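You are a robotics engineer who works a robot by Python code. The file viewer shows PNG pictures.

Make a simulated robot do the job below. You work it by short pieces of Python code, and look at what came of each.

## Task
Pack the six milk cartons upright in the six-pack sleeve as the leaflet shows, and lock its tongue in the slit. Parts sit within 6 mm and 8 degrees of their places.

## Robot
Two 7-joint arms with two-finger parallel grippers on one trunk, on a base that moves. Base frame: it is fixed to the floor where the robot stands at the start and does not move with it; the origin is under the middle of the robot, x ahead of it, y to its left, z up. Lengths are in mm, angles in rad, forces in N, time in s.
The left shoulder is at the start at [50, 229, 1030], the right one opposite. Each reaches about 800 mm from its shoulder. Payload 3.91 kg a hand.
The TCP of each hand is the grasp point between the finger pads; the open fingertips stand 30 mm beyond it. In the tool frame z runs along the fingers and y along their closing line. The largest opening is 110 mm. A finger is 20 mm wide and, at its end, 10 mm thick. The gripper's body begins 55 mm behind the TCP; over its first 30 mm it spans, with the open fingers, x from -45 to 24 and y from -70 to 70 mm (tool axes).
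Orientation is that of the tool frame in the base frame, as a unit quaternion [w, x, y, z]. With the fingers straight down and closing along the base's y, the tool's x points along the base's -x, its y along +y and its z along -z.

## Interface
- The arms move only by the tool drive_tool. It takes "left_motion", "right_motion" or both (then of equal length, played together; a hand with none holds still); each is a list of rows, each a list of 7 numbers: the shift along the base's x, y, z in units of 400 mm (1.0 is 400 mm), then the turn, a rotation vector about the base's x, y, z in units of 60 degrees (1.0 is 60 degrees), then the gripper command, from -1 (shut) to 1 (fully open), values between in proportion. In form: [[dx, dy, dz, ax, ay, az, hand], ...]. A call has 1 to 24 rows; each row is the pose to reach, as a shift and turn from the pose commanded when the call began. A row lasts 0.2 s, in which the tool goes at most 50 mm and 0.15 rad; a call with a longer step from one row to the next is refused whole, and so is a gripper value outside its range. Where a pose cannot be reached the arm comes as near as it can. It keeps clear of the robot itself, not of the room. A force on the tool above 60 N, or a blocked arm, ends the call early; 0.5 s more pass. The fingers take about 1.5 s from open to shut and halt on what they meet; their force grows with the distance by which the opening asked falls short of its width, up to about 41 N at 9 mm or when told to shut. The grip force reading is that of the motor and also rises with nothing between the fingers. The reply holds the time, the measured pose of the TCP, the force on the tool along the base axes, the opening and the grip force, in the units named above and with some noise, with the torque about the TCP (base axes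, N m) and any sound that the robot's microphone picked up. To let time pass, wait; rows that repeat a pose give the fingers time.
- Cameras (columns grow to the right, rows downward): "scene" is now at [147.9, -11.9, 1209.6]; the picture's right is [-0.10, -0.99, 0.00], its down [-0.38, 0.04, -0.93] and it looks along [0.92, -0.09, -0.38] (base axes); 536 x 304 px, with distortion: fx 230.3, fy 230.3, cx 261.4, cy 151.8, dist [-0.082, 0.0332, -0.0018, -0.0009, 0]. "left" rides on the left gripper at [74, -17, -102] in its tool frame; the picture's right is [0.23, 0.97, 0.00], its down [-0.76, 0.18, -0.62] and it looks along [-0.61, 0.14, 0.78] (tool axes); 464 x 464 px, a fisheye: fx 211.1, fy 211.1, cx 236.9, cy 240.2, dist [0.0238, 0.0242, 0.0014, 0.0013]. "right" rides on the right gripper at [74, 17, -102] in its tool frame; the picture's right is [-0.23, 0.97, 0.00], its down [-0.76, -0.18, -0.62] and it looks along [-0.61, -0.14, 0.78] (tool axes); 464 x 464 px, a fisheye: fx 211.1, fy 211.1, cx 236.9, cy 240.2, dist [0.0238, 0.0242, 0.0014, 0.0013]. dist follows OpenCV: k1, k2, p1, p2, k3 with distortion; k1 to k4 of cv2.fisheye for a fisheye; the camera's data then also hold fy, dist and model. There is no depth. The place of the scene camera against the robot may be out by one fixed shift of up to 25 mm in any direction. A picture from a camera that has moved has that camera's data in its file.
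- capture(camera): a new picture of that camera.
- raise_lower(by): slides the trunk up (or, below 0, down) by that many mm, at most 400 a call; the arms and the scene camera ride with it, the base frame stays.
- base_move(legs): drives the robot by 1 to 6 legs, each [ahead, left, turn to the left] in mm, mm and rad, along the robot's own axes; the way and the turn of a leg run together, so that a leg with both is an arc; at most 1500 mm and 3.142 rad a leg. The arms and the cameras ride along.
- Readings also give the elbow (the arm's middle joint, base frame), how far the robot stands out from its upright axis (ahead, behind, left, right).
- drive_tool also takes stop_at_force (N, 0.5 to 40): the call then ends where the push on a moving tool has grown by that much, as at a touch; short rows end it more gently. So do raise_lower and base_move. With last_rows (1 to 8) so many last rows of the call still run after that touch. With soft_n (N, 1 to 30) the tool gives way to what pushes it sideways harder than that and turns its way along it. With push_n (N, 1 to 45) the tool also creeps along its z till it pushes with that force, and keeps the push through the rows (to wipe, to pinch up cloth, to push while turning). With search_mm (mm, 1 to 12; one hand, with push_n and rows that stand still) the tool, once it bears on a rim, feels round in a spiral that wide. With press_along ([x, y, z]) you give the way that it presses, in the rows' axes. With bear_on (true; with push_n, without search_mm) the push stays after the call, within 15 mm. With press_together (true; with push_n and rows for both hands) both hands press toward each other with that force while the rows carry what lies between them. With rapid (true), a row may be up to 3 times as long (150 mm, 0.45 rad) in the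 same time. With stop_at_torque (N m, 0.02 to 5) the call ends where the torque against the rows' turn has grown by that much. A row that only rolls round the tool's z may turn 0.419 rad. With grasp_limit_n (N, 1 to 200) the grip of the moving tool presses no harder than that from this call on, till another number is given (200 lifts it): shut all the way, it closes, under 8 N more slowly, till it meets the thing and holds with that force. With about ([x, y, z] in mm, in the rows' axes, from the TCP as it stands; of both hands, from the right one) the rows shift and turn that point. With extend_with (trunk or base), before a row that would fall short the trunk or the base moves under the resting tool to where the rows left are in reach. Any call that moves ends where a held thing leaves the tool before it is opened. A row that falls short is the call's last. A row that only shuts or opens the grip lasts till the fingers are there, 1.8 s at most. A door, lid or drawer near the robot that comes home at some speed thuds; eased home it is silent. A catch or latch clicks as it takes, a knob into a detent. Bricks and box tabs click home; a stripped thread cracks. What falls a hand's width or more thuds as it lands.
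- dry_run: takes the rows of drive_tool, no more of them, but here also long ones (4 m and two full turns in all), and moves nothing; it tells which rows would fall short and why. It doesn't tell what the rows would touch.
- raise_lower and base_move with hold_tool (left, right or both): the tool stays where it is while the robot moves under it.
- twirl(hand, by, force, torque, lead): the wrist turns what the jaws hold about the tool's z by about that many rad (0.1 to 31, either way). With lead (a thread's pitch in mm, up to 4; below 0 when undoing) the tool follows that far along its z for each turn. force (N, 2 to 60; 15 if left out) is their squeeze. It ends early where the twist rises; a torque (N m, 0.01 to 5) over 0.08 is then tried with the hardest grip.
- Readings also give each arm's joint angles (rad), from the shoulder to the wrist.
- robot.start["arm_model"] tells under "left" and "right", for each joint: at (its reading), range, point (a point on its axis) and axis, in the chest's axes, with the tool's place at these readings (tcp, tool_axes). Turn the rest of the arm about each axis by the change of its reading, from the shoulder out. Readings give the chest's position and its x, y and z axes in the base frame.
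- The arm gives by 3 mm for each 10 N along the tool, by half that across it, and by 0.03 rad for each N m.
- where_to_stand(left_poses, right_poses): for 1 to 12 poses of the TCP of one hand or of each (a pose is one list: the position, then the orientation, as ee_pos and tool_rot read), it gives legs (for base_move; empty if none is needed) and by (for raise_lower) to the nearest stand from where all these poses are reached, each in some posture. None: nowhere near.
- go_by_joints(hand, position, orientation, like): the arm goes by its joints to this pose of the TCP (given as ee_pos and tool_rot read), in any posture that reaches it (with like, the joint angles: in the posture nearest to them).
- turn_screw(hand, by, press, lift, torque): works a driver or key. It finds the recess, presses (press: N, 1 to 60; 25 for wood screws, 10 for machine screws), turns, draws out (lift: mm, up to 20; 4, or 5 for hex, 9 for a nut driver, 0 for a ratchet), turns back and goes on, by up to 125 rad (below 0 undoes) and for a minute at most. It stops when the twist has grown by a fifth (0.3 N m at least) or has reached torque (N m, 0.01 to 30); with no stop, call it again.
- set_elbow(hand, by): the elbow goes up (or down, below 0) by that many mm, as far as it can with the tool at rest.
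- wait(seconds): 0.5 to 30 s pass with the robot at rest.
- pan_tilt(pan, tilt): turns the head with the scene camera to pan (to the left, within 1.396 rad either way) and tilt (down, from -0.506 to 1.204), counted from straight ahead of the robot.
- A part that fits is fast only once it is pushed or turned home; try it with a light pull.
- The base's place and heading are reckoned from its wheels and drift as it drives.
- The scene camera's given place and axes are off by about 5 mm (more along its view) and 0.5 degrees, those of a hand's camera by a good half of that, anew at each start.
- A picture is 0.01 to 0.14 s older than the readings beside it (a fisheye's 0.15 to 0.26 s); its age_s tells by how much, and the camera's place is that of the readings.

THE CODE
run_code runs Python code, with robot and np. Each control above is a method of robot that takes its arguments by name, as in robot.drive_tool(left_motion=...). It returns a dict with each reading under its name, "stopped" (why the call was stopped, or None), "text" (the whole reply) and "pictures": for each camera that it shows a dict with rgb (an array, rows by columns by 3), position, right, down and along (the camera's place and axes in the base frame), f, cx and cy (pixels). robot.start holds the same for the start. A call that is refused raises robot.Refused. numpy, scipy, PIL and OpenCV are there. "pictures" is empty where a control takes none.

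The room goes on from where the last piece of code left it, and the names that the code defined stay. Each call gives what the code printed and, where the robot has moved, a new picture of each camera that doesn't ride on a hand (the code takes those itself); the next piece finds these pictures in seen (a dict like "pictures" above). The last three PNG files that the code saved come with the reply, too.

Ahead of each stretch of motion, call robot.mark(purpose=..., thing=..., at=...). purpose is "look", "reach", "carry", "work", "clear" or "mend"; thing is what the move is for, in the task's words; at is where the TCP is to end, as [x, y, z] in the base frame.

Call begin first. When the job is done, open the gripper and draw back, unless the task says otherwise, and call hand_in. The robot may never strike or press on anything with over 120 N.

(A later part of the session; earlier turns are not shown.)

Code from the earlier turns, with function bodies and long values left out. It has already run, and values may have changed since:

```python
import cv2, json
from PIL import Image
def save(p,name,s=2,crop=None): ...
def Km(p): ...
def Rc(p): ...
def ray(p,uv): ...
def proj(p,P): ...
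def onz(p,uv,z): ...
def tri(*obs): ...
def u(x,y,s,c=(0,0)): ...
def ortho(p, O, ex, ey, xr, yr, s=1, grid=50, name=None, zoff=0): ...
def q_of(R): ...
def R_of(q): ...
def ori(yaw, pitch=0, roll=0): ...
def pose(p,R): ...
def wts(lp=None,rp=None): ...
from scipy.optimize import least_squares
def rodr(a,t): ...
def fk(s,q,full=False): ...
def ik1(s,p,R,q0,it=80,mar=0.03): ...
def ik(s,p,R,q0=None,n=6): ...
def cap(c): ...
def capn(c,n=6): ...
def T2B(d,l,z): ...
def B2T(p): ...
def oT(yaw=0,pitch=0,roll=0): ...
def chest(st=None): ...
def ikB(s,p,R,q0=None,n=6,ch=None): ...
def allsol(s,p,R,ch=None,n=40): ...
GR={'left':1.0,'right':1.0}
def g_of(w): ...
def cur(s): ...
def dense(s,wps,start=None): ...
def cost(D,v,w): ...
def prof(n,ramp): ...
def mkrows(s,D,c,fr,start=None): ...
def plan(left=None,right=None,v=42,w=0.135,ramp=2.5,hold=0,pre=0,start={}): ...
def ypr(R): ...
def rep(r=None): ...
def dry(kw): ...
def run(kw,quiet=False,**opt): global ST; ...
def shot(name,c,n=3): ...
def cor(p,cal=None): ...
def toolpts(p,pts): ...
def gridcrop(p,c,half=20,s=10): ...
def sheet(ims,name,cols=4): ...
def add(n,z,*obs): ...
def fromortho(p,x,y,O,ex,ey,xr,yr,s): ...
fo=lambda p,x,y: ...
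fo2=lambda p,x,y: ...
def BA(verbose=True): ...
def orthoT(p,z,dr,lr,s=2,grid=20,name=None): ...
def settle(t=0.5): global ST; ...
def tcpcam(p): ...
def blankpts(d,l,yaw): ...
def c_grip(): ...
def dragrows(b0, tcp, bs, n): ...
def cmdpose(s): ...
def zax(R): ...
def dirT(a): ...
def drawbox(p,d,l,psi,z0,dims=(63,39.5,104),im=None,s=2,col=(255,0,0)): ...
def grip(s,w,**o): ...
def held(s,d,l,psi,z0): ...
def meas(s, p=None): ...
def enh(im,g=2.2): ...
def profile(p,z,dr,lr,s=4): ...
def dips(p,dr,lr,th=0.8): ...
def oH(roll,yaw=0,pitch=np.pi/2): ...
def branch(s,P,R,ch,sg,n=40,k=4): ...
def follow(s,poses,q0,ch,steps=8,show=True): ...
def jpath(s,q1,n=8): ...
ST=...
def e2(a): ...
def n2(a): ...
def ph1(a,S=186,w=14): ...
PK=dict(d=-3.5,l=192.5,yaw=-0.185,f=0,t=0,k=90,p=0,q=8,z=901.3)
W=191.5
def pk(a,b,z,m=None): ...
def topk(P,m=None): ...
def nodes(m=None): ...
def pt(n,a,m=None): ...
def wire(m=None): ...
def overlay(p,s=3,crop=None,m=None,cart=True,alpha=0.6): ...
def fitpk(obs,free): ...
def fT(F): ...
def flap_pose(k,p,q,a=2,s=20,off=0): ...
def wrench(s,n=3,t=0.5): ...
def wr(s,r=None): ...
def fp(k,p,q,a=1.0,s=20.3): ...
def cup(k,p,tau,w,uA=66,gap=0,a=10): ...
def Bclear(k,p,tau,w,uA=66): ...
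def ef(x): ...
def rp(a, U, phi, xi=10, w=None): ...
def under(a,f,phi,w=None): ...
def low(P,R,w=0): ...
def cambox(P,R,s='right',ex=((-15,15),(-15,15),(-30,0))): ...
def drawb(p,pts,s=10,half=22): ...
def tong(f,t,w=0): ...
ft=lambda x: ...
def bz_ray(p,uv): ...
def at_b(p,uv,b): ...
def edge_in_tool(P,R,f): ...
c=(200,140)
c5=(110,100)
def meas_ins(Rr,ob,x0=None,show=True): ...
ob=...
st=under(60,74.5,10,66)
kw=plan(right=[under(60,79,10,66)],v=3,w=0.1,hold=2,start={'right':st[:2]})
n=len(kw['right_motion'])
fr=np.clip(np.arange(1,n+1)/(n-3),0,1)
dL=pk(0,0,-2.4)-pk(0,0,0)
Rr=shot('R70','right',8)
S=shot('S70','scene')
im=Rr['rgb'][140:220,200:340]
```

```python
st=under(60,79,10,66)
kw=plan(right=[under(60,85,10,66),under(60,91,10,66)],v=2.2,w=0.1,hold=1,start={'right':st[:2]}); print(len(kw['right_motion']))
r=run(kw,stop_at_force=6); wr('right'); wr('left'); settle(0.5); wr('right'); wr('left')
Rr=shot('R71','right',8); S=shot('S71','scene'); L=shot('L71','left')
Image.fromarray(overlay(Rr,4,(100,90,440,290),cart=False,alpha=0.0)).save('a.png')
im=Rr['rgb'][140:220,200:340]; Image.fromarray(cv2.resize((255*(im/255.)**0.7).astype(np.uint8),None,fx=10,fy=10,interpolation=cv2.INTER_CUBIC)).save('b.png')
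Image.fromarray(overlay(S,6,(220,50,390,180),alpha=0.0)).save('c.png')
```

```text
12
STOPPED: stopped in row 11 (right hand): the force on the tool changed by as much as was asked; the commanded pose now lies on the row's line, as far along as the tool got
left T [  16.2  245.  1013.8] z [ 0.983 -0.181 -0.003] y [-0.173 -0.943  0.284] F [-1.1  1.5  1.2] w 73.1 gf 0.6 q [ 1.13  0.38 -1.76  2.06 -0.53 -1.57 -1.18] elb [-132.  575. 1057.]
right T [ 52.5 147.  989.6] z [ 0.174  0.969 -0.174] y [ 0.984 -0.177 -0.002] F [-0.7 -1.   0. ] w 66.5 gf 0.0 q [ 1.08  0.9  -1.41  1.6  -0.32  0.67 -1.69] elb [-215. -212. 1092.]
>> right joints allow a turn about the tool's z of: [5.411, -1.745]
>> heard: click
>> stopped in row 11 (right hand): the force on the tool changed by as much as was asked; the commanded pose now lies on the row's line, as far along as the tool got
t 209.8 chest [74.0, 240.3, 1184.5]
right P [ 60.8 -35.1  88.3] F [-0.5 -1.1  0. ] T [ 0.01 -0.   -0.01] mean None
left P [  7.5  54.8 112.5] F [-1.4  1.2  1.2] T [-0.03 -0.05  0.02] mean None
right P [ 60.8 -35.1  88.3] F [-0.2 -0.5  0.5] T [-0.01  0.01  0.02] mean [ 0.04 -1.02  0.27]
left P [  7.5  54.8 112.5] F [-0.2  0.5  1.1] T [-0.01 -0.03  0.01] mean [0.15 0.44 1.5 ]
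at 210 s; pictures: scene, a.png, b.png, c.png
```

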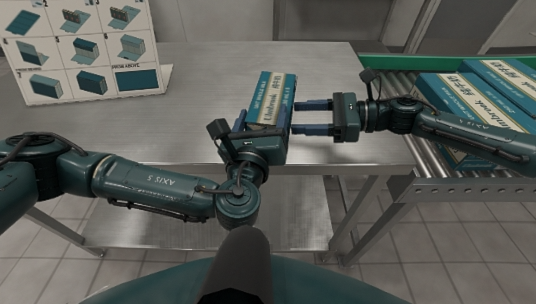

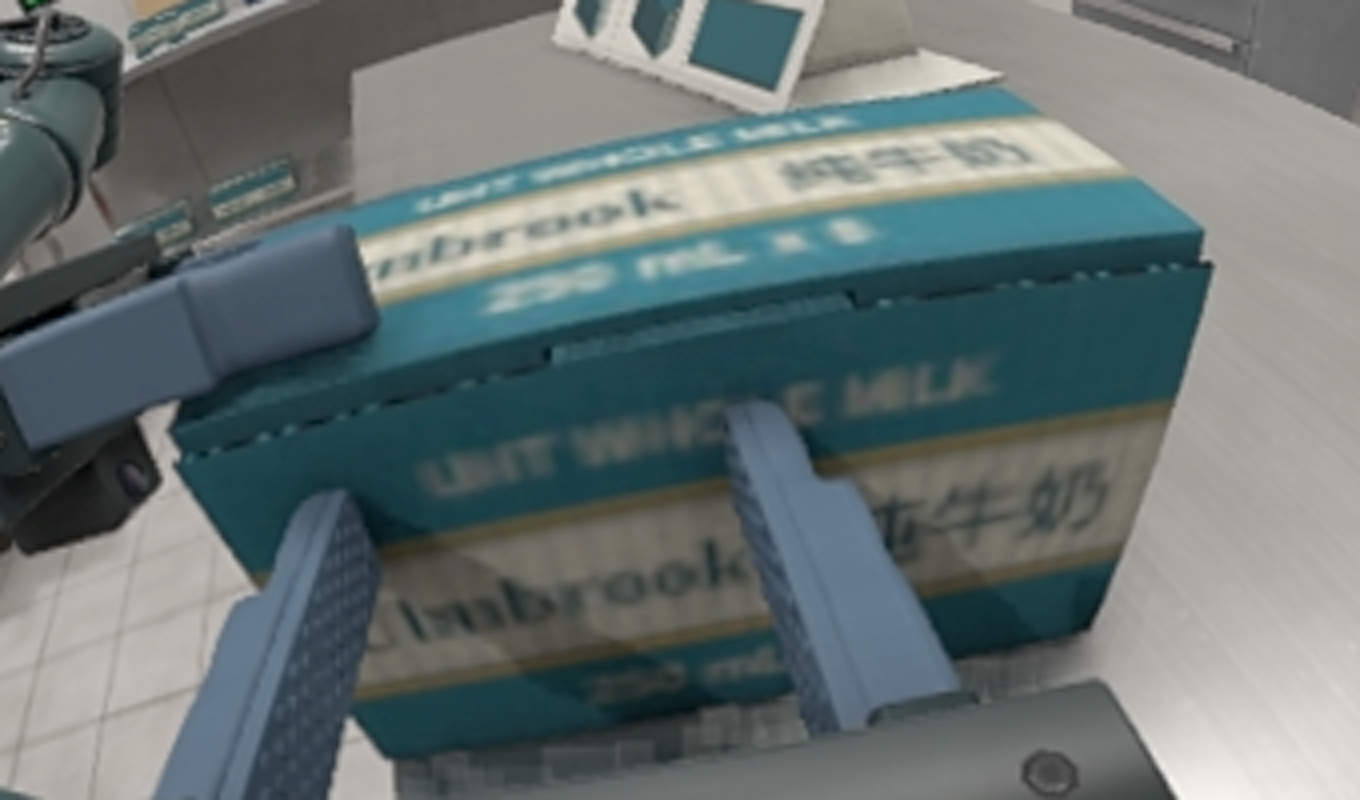

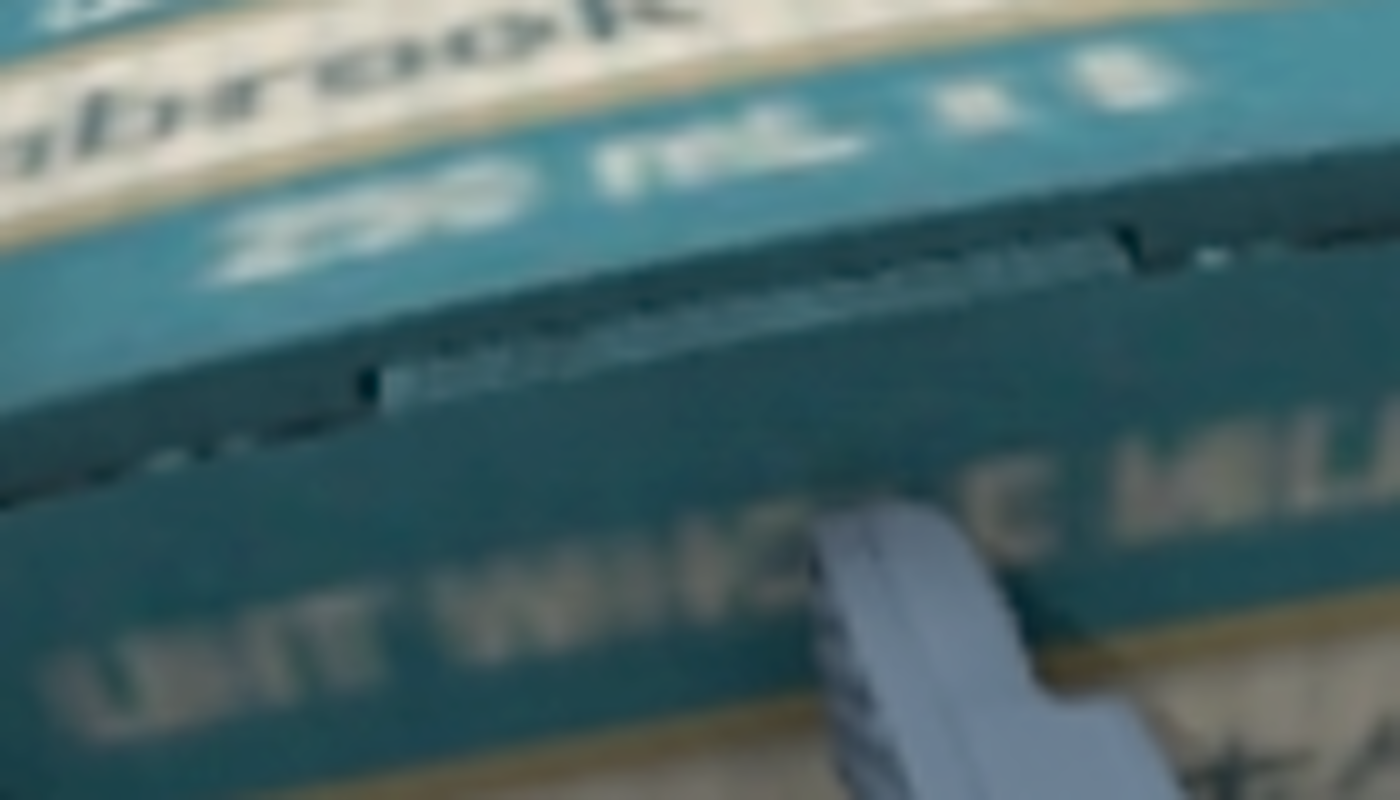

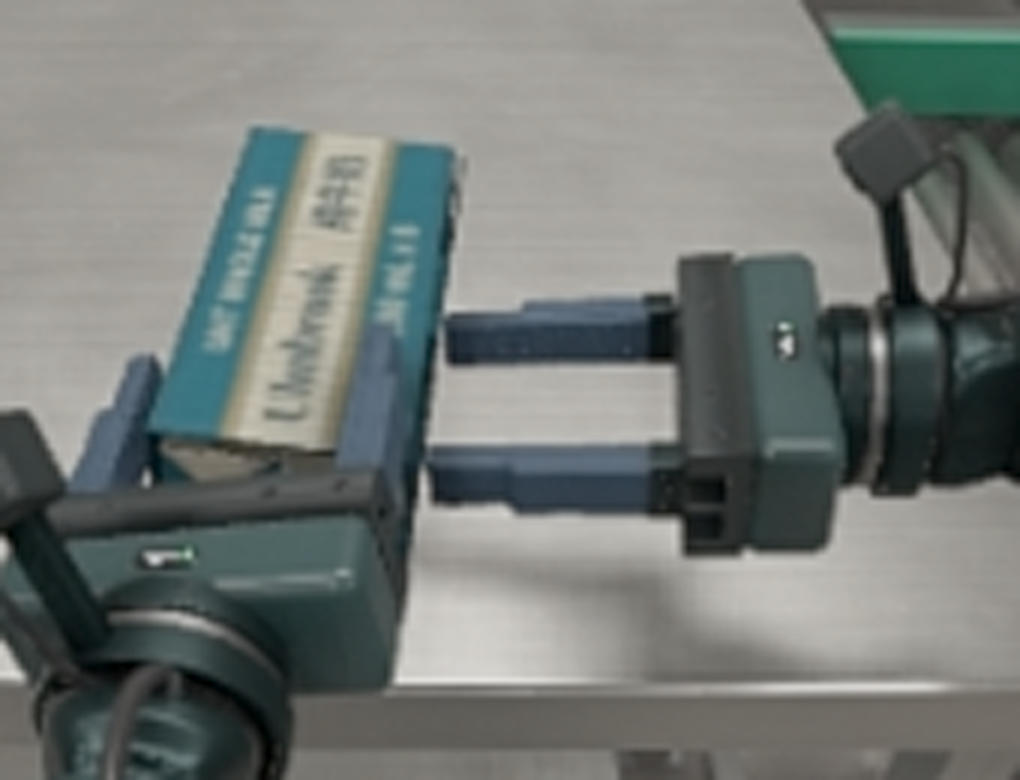

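```python
d=pk(0,4,0)-pk(0,0,0)
rows=[[*map(float,d*x/400),0,0,0,GR['right']] for x in (0.25,0.5,0.75,1,1)]
r=run({'right_motion':rows},stop_at_force=6); wr('right'); wr('left'); settle(0.5); wr('right'); wr('left')
Rr=shot('R72','right',8); L=shot('L72','left')
Image.fromarray(overlay(Rr,4,(100,90,440,290),cart=False,alpha=0.0)).save('a.png')
im=Rr['rgb'][140:220,200:340]; Image.fromarray(cv2.resize((255*(im/255.)**0.7).astype(np.uint8),None,fx=10,fy=10,interpolation=cv2.INTER_CUBIC)).save('b.png')
Image.fromarray(overlay(L,5,(120,130,350,310),cart=False,alpha=0.0)).save('c.png')
```

```text
STOPPED: stopped in row 4 (right hand): the force on the tool changed by as much as was asked; the commanded pose now lies on the row's line, as far along as the tool got
left T [  16.2  245.1 1013.7] z [ 0.983 -0.181 -0.003] y [-0.173 -0.943  0.284] F [0.1 0.3 1.7] w 73.1 gf 1.0 q [ 1.13  0.38 -1.76  2.06 -0.53 -1.57 -1.18] elb [-132.  575. 1057.]
right T [ 52.5 147.2 989.7] z [ 0.173  0.97  -0.171] y [ 0.984 -0.176 -0.002] F [-0.3 -1.4 -0.4] w 66.5 gf 0.1 q [ 1.08  0.9  -1.41  1.6  -0.32  0.67 -1.69] elb [-215. -212. 1092.]
>> right joints allow a turn about the tool's z of: [5.411, -1.745]
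>> stopped in row 4 (right hand): the force on the tool changed by as much as was asked; the commanded pose now lies on the row's line, as far along as the tool got
t 211.7 chest [74.1, 240.3, 1184.5]
right P [ 60.8 -34.8  88.4] F [-0.  -1.4 -0.4] T [0.02 0.04 0.03] mean None
left P [  7.5  54.9 112.4] F [0.1 0.3 1.7] T [-0.   -0.04  0.02] mean None
right P [ 60.8 -34.9  88.4] F [ 0.2 -1.5  0.1] T [ 0.   -0.02  0.02] mean [-0.03 -1.31 -0.35]
left P [  7.5  54.9 112.4] F [-0.5 -0.2  1.2] T [-0.01 -0.03  0.03] mean [0.24 0.75 1.01]
at 212 s; pictures: scene, a.png, b.png, c.png
```

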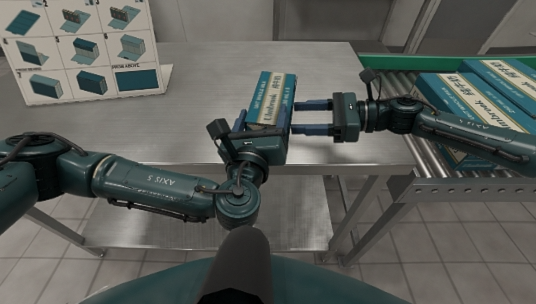

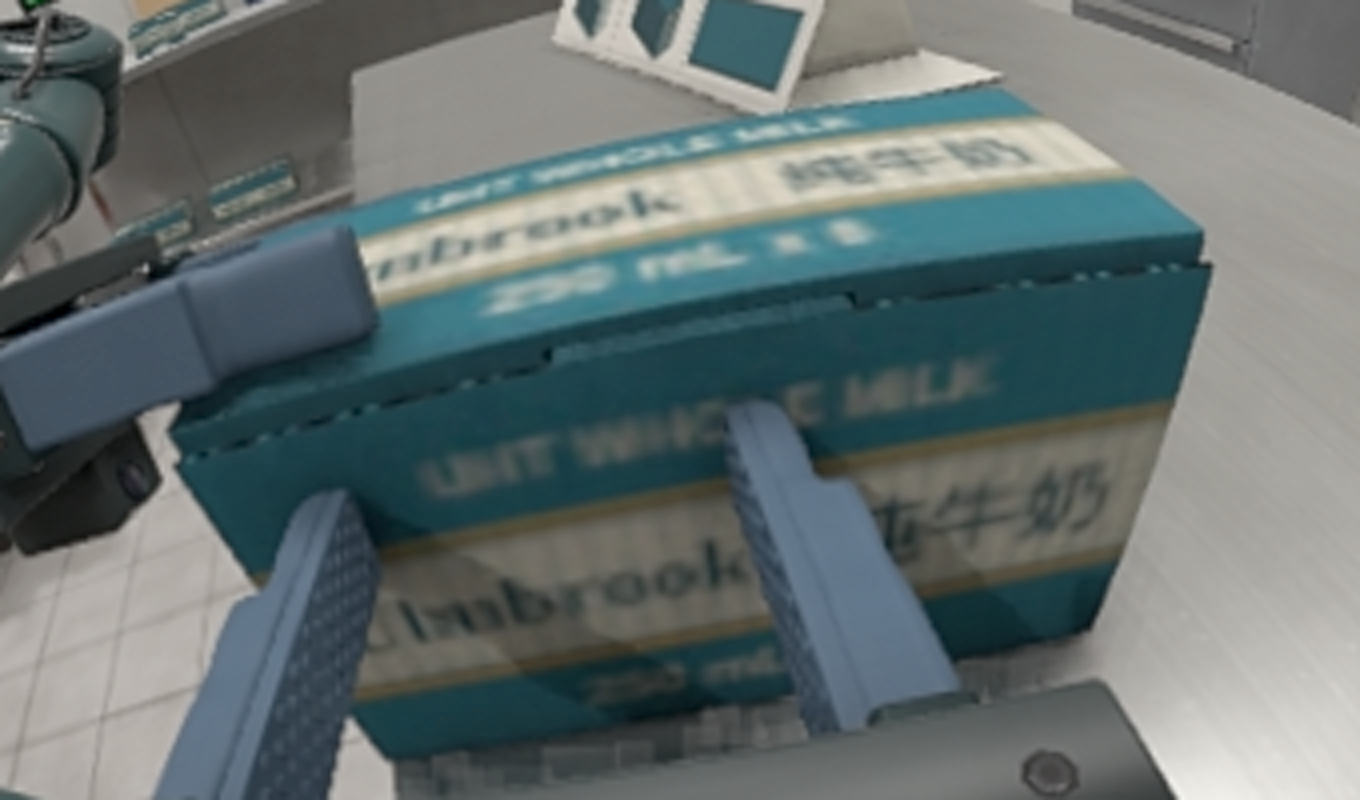

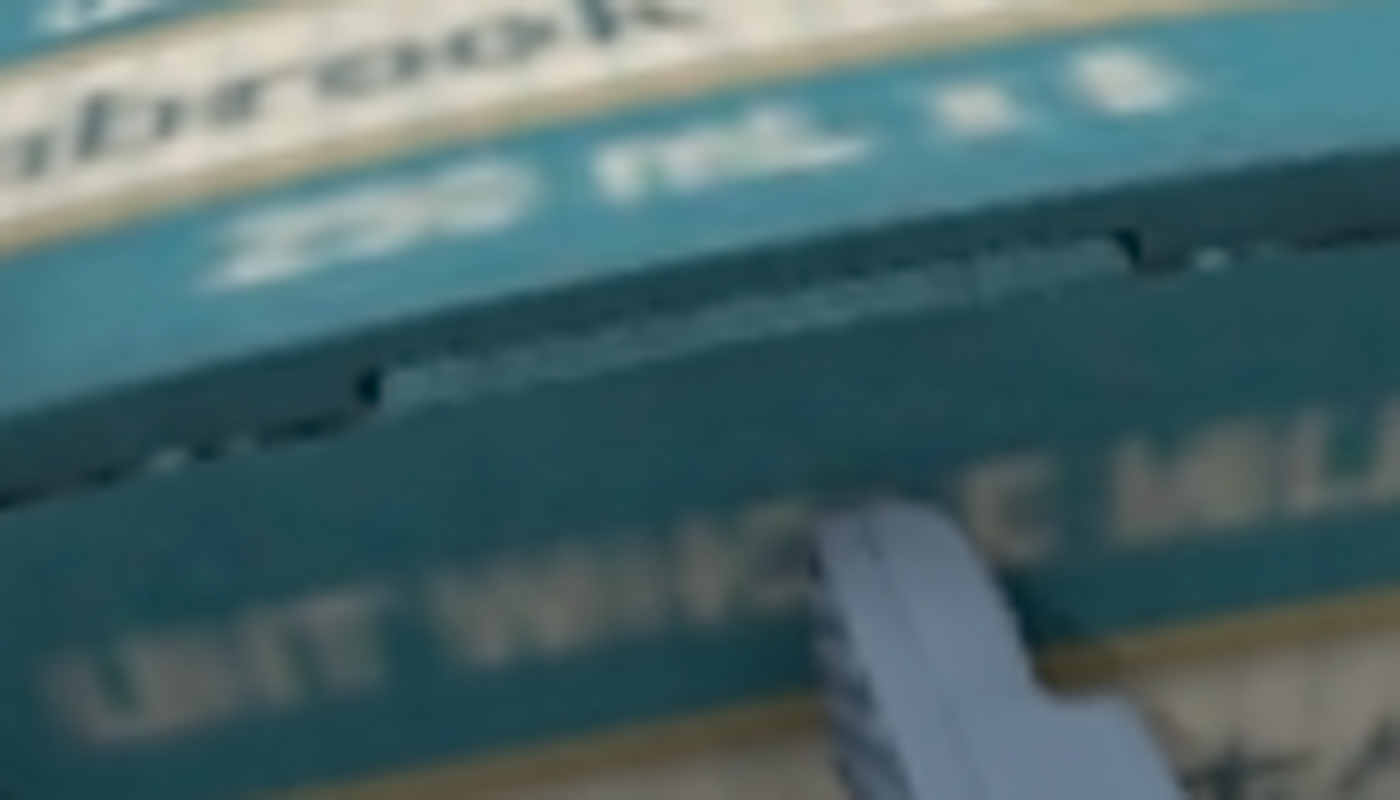

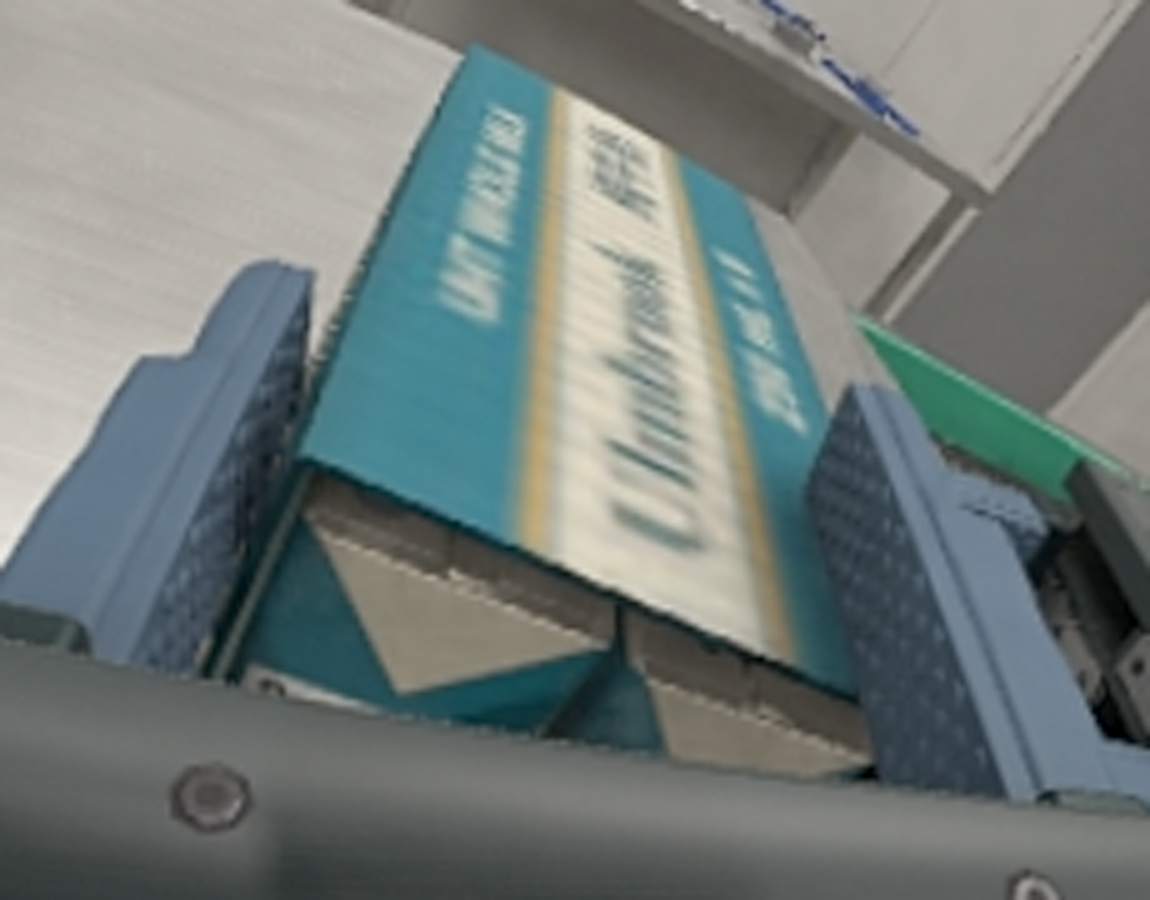

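```python
P,R=cur('right'); Pn=P+(pk(10,-45,10)-pk(0,0,0))
robot.mark(purpose='clear',thing='front wall of the sleeve',at=[float(x) for x in Pn])
run(plan(right=[(Pn,R,80)],v=10,w=0.1,hold=2),quiet=True); wr('right'); wr('left'); print([l for l in ST['text'].split('\n') if 'heard' in l])
Rr=shot('R73','right',8); S=shot('S73','scene')
Image.fromarray(overlay(Rr,5,(110,90,390,270),cart=False,alpha=0.0)).save('a.png')
Image.fromarray(overlay(S,6,(220,50,390,180),alpha=0.0)).save('c.png')
```

```text
right P [ 71.9 -79.   97.2] F [0.2 0.2 0.7] T [-0.03 -0.03 -0.01] mean [-0.26 -0.11  0.03]
left P [  7.6  54.9 112.4] F [-0.1 -0.4  1.1] T [-0.04  0.    0.01] mean [ 0.5  -0.06  1.13]
[]
at 214 s; pictures: scene, a.png, c.png
```

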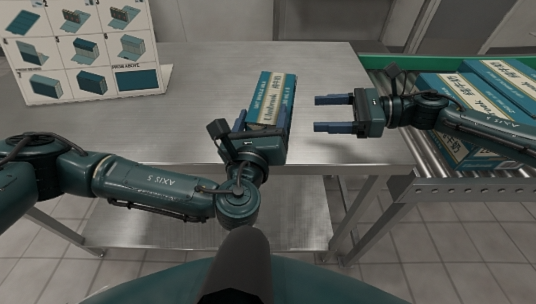

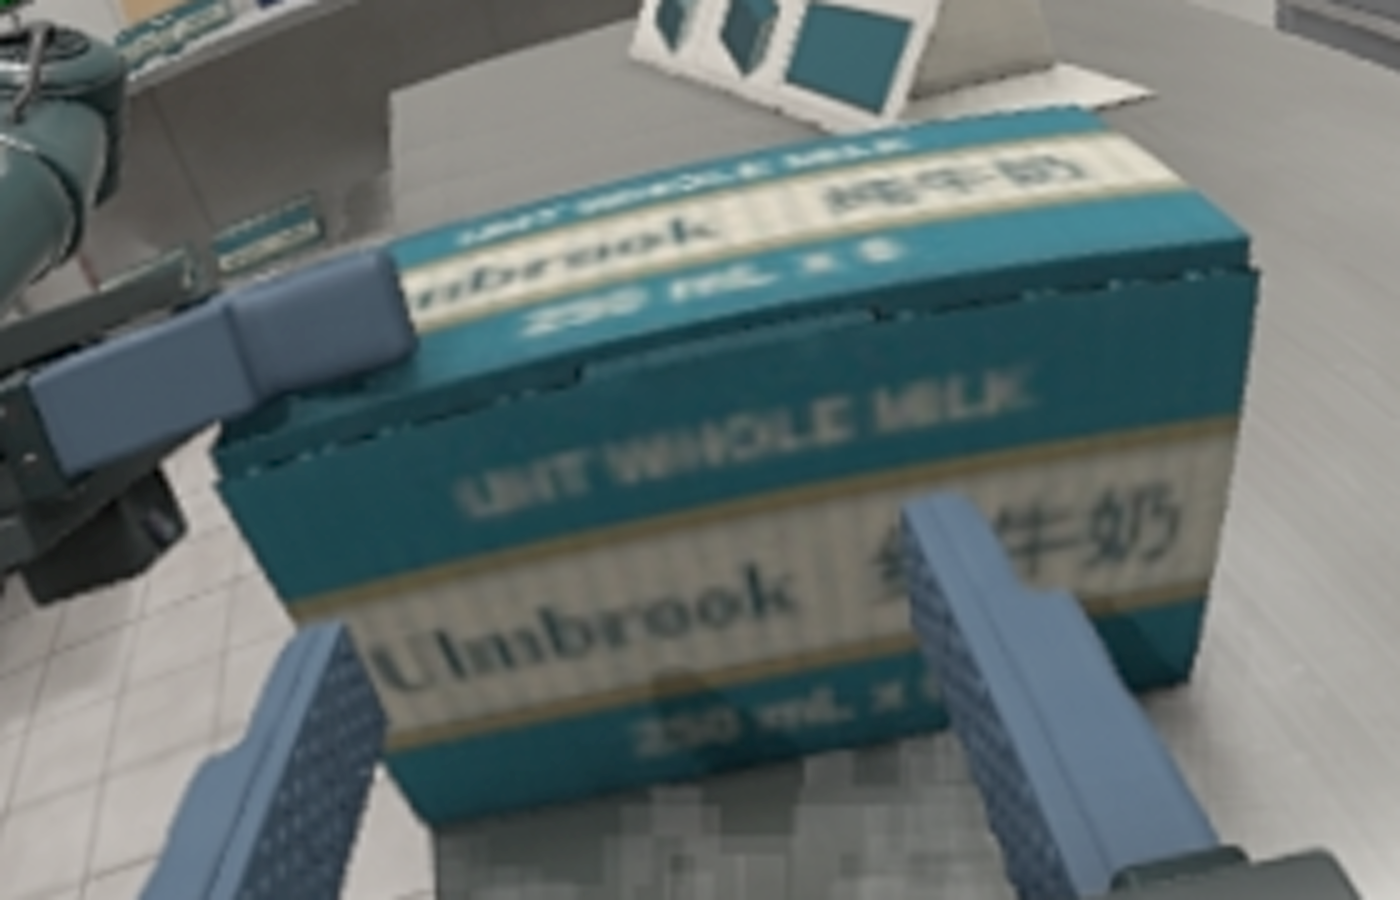

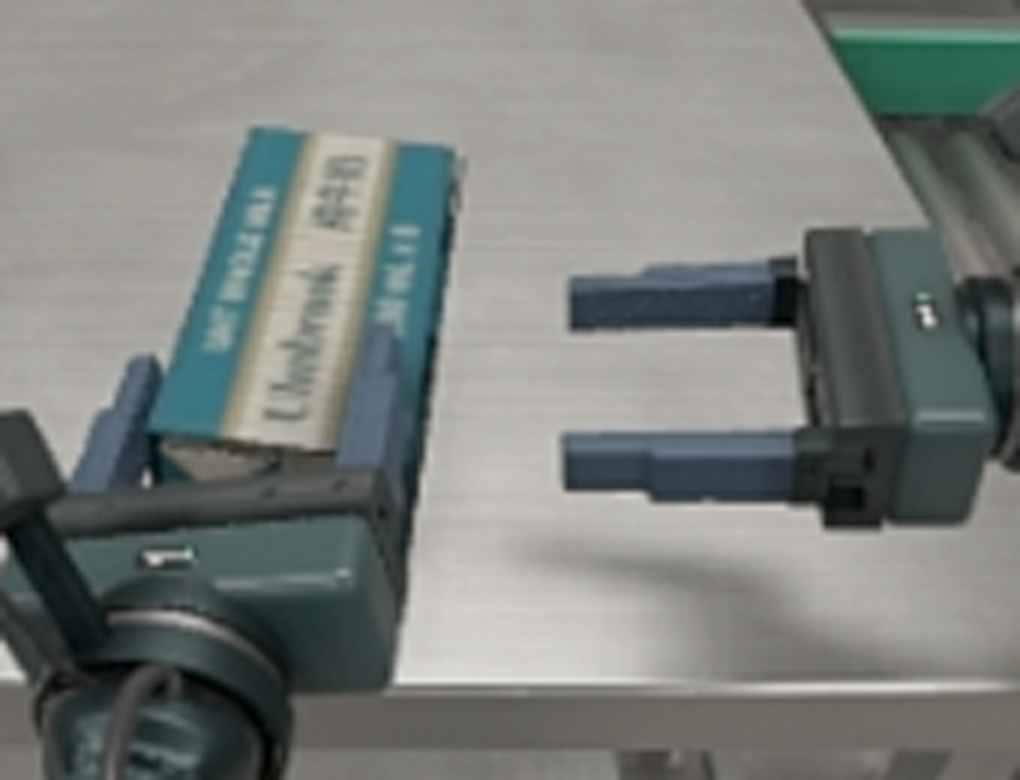

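```python
PL,RL=cur('left'); PR,RR_=cur('right'); o=pk(0,0,0)
v=lambda a,b,z: pk(a,b,z)-o
lw=[(PL+v(-2,5,10),RL,84),(PL+v(-22,25,32),RL,100),(PL+v(-48,130,40),RL,110)]
rw=[(PR+v(15,-50,45),RR_,110)]
kw=plan(left=lw,right=rw,v=13,w=0.1,hold=2); t=dry(kw)
if 'every row' in t:
    robot.mark(purpose='clear',thing='six-pack sleeve',at=[float(x) for x in lw[-1][0]])
    run(kw); settle(2.0); print([l for l in ST['text'].split('\n') if 'heard' in l])
    Rr=shot('R74','right',8); S=shot('S74','scene',8); L=shot('L74','left',8)
    Image.fromarray(overlay(Rr,3,(60,90,420,330),cart=False,alpha=0.0)).save('a.png')
    Image.fromarray(overlay(S,9,(230,60,330,175),alpha=0.0)).save('c.png'); Image.fromarray(overlay(L,2,alpha=0.0)).save('b.png')
```

```text
dry 16 rows: every row is in reach
left T [  -6.7  381.7 1054.6] z [ 0.984 -0.178 -0.005] y [-0.17  -0.944  0.284] F [-0.1 -0.4 -0.4] w 108.8 gf 0.1 q [ 1.19  0.91 -1.77  2.42 -0.56 -1.4  -1.14] elb [-210.  710. 1107.]
right T [  60.6   50.2 1045.9] z [ 0.174  0.97  -0.171] y [ 0.984 -0.177 -0.001] F [ 0.5 -0.7 -0.1] w 107.9 gf 0.0 q [ 1.15  1.08 -1.33  1.54 -0.3   0.93 -1.62] elb [-249. -244. 1122.]
>> left joints allow a turn about the tool's z of: [2.443, -5.76]
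>> right joints allow a turn about the tool's z of: [5.236, -1.745]
t 217.6 chest [73.6, 239.7, 1187.1]
[]
at 220 s; pictures: scene, a.png, c.png, b.png
```

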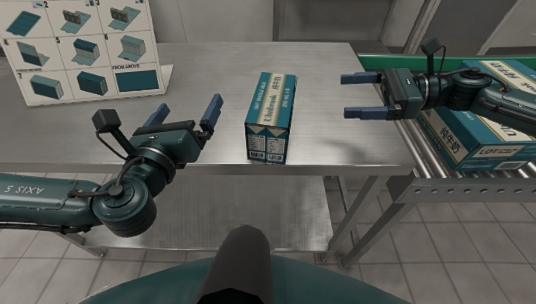

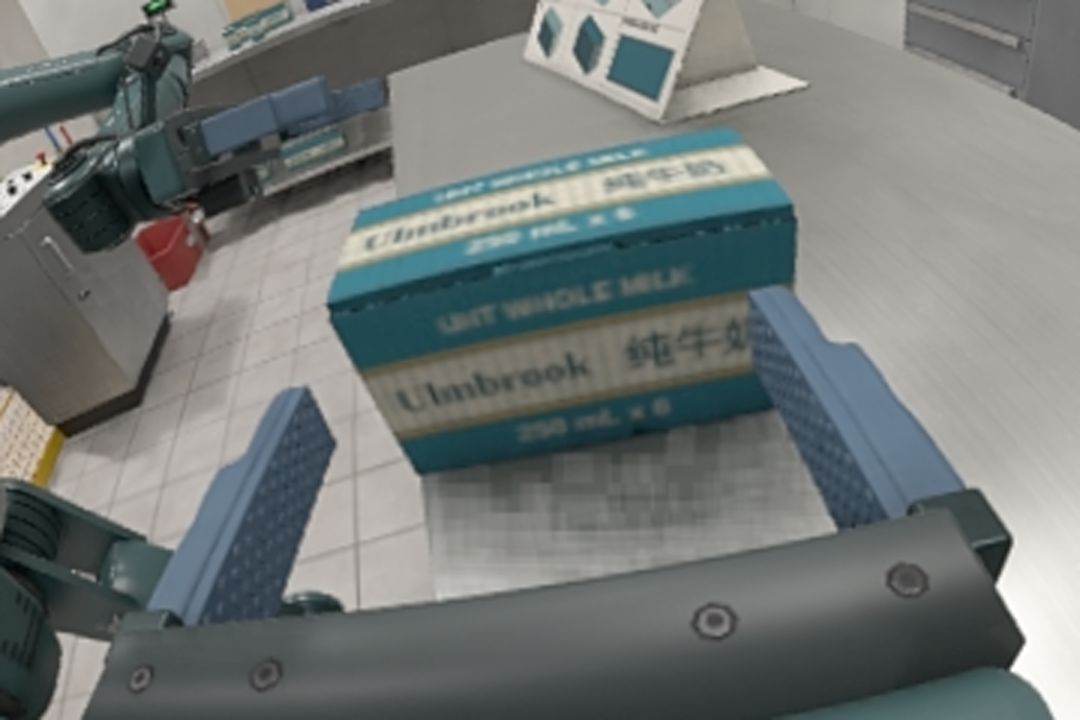

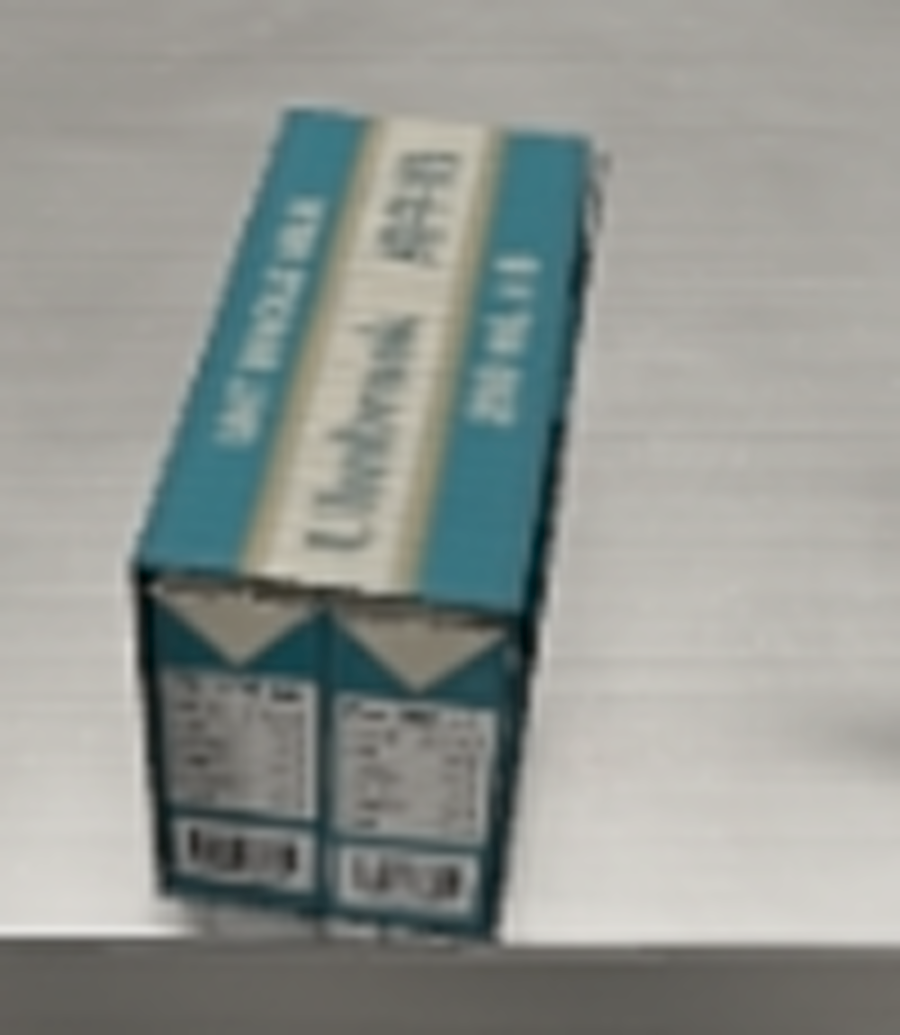

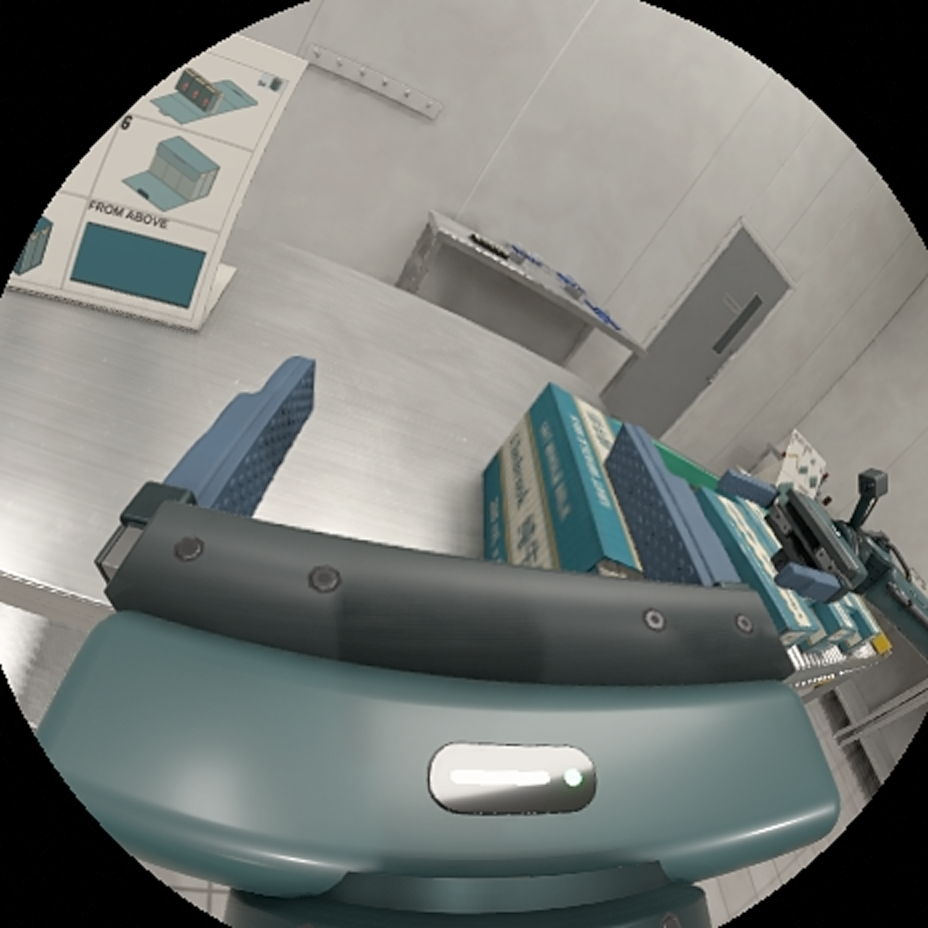

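```python
cs=(230,60); cr=(60,90)
obs=[(S,'C2',0,u(136,560,9,cs)),(S,'C2',W,u(285,110,9,cs)),(S,'C3',W,u(588,138,9,cs)),(S,'C3',0,u(522,612,9,cs)),(S,'C1',0,u(162,893,9,cs)),(S,'C0',0,u(497,940,9,cs)),(S,'CT',W,u(607,157,9,cs)),
     (Rr,'C0',0,u(418,474,3,cr)),(Rr,'C3',0,u(328,303,3,cr)),(Rr,'C3',W,u(792,203,3,cr)),(Rr,'CT',W,u(798,219,3,cr)),(Rr,'CT',0,u(329,317,3,cr)),(Rr,'C2',W,u(733,129,3,cr)),(Rr,'C2',0,u(359,211,3,cr)),(L,'C2',W,u(550,384,2)),(L,'C1',W,u(483,472,2)),(L,'C2',0,u(602,560,2))]
PK.update(f=89,t=92,q=88)
fitpk(obs,['d','l','yaw','f','k','p'])
settle(8.0); print([l for l in ST['text'].split('\n') if 'heard' in l])
R2=shot('R75','right',8); S2=shot('S75','scene',8)
A=cv2.cvtColor(Rr['rgb'][130:250,165:330],cv2.COLOR_RGB2GRAY).astype(np.float32); B=cv2.cvtColor(R2['rgb'][130:250,165:330],cv2.COLOR_RGB2GRAY).astype(np.float32)
print('shift',cv2.phaseCorrelate(A,B)[0],'diff',np.abs(A/A.mean()-B/B.mean()).mean())
Image.fromarray(overlay(S2,9,(230,60,330,175),alpha=0.4)).save('c.png')
im=R2['rgb'][130:215,160:335]; Image.fromarray(cv2.resize(im,None,fx=8,fy=8,interpolation=cv2.INTER_CUBIC)).save('a.png')
save(S2,'b.png',3)
```

```text
{'d': -3.324, 'l': 193.212, 'yaw': -0.177, 'f': 88.117, 't': 92, 'k': 89.74, 'p': 91.443, 'q': 88, 'z': 901.3} 
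res [-0.8 -0.1 -0.1 -0.6 -0.1  0.  -0.5 -0.2 -0.4 -0.1 -0.6 -0.4  0.  -0.5  0.5  0.  -0.2  0.1 -0.3  0.  -0.6 -0.2 -0.2  0.5 -1.4 -1.1  0.2 -0.7  0.9 -0.6  0.7
  0.8  2.7 -2.4]
[]
shift (-0.0015756258783738986, -0.00725299169607041) diff 0.006606706
at 228 s; pictures: scene, c.png, a.png, b.png
```

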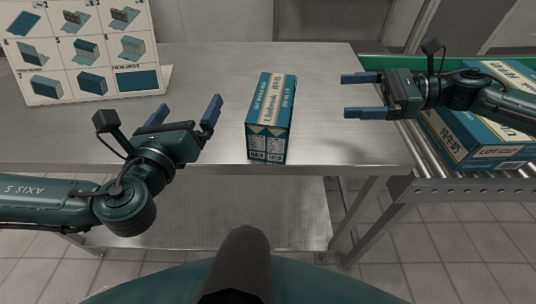

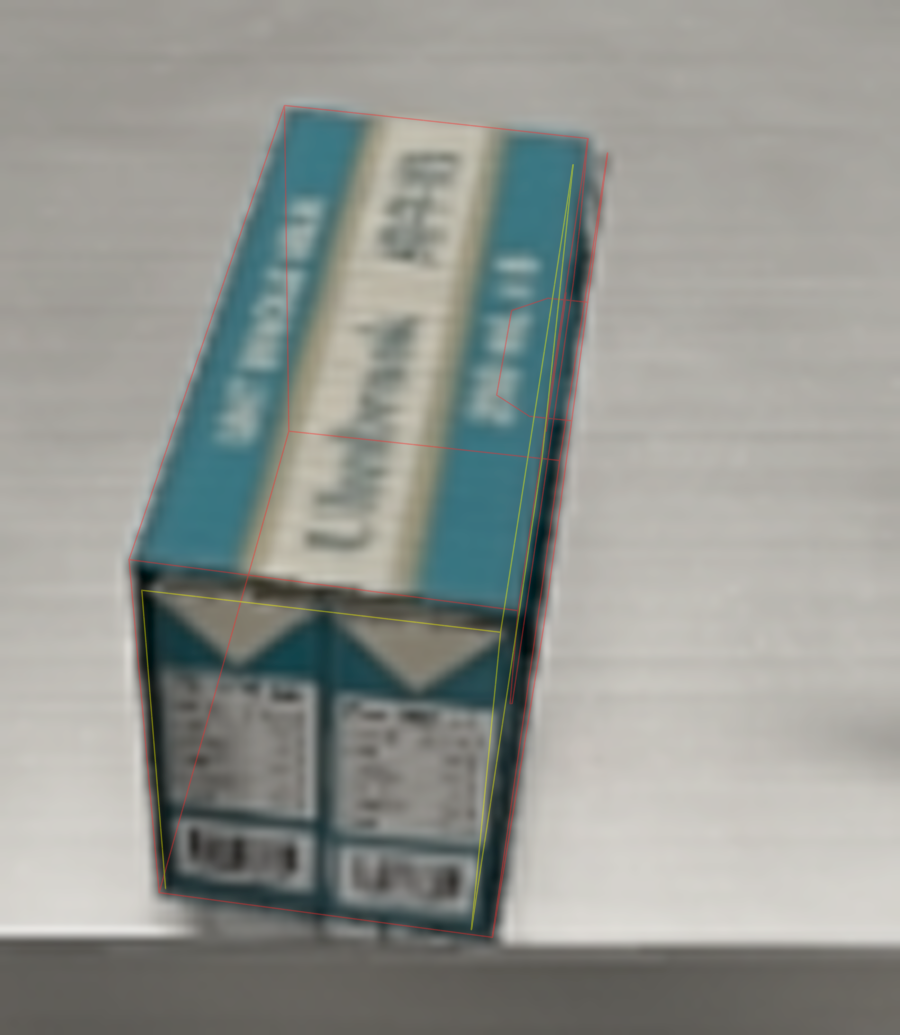

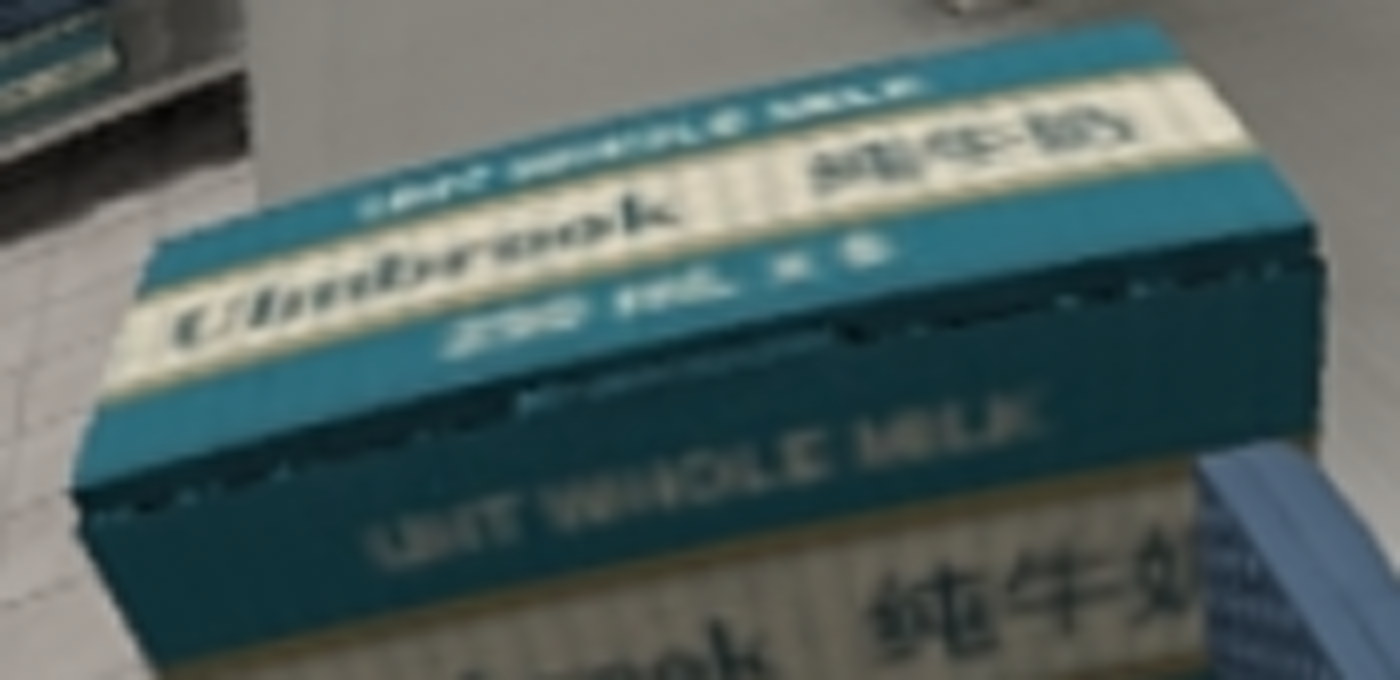

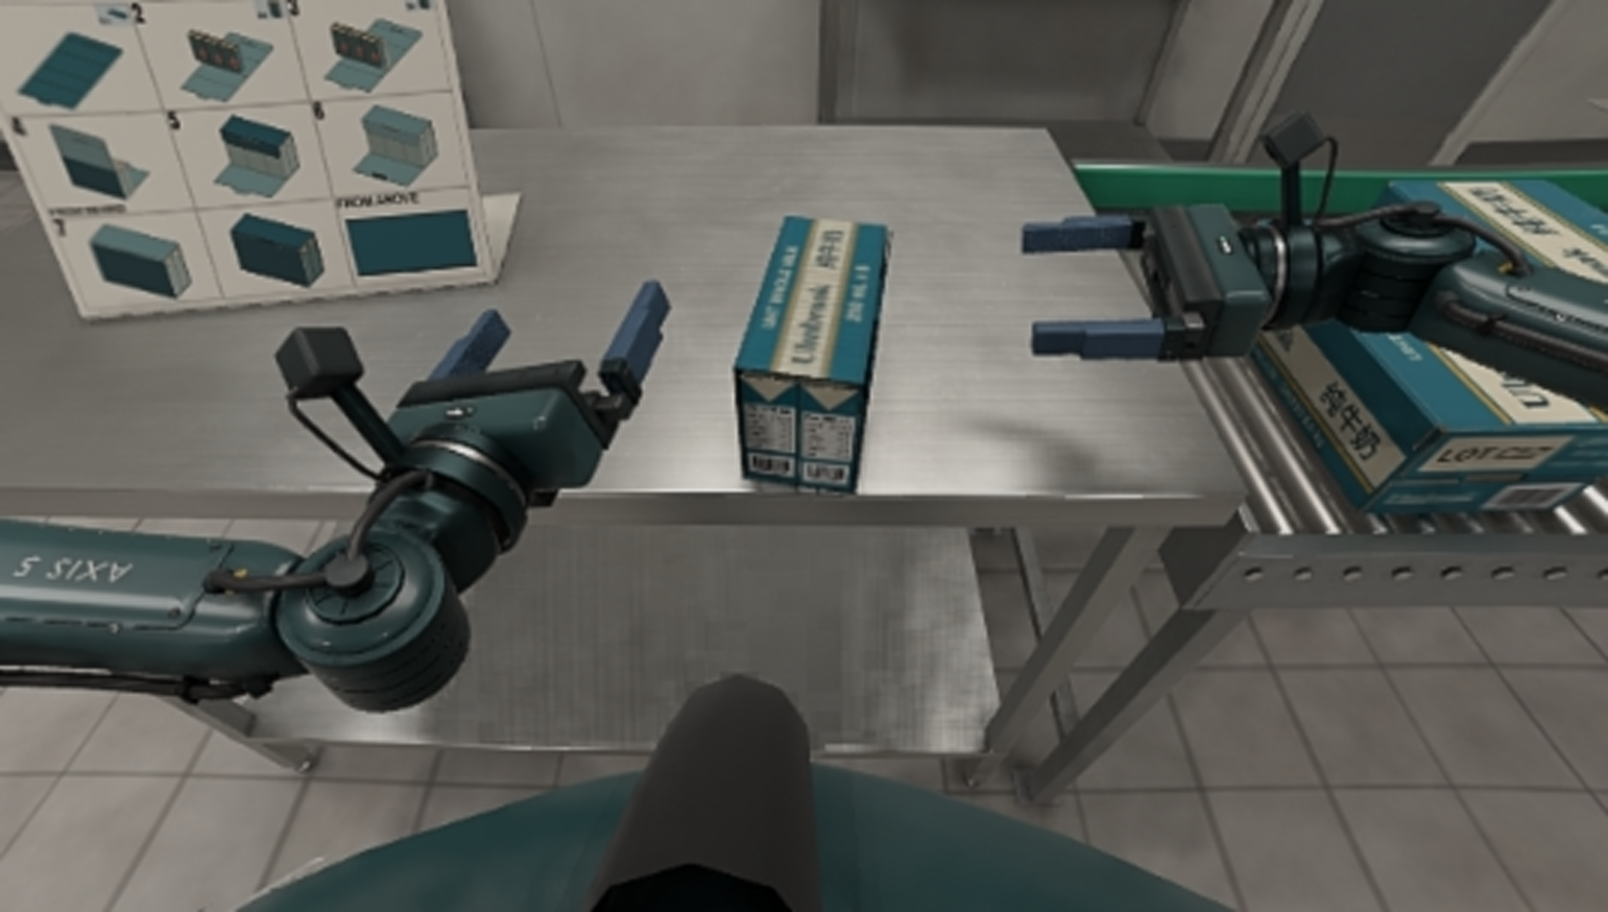

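Request:
hand_in()

```text
Handed in.
```

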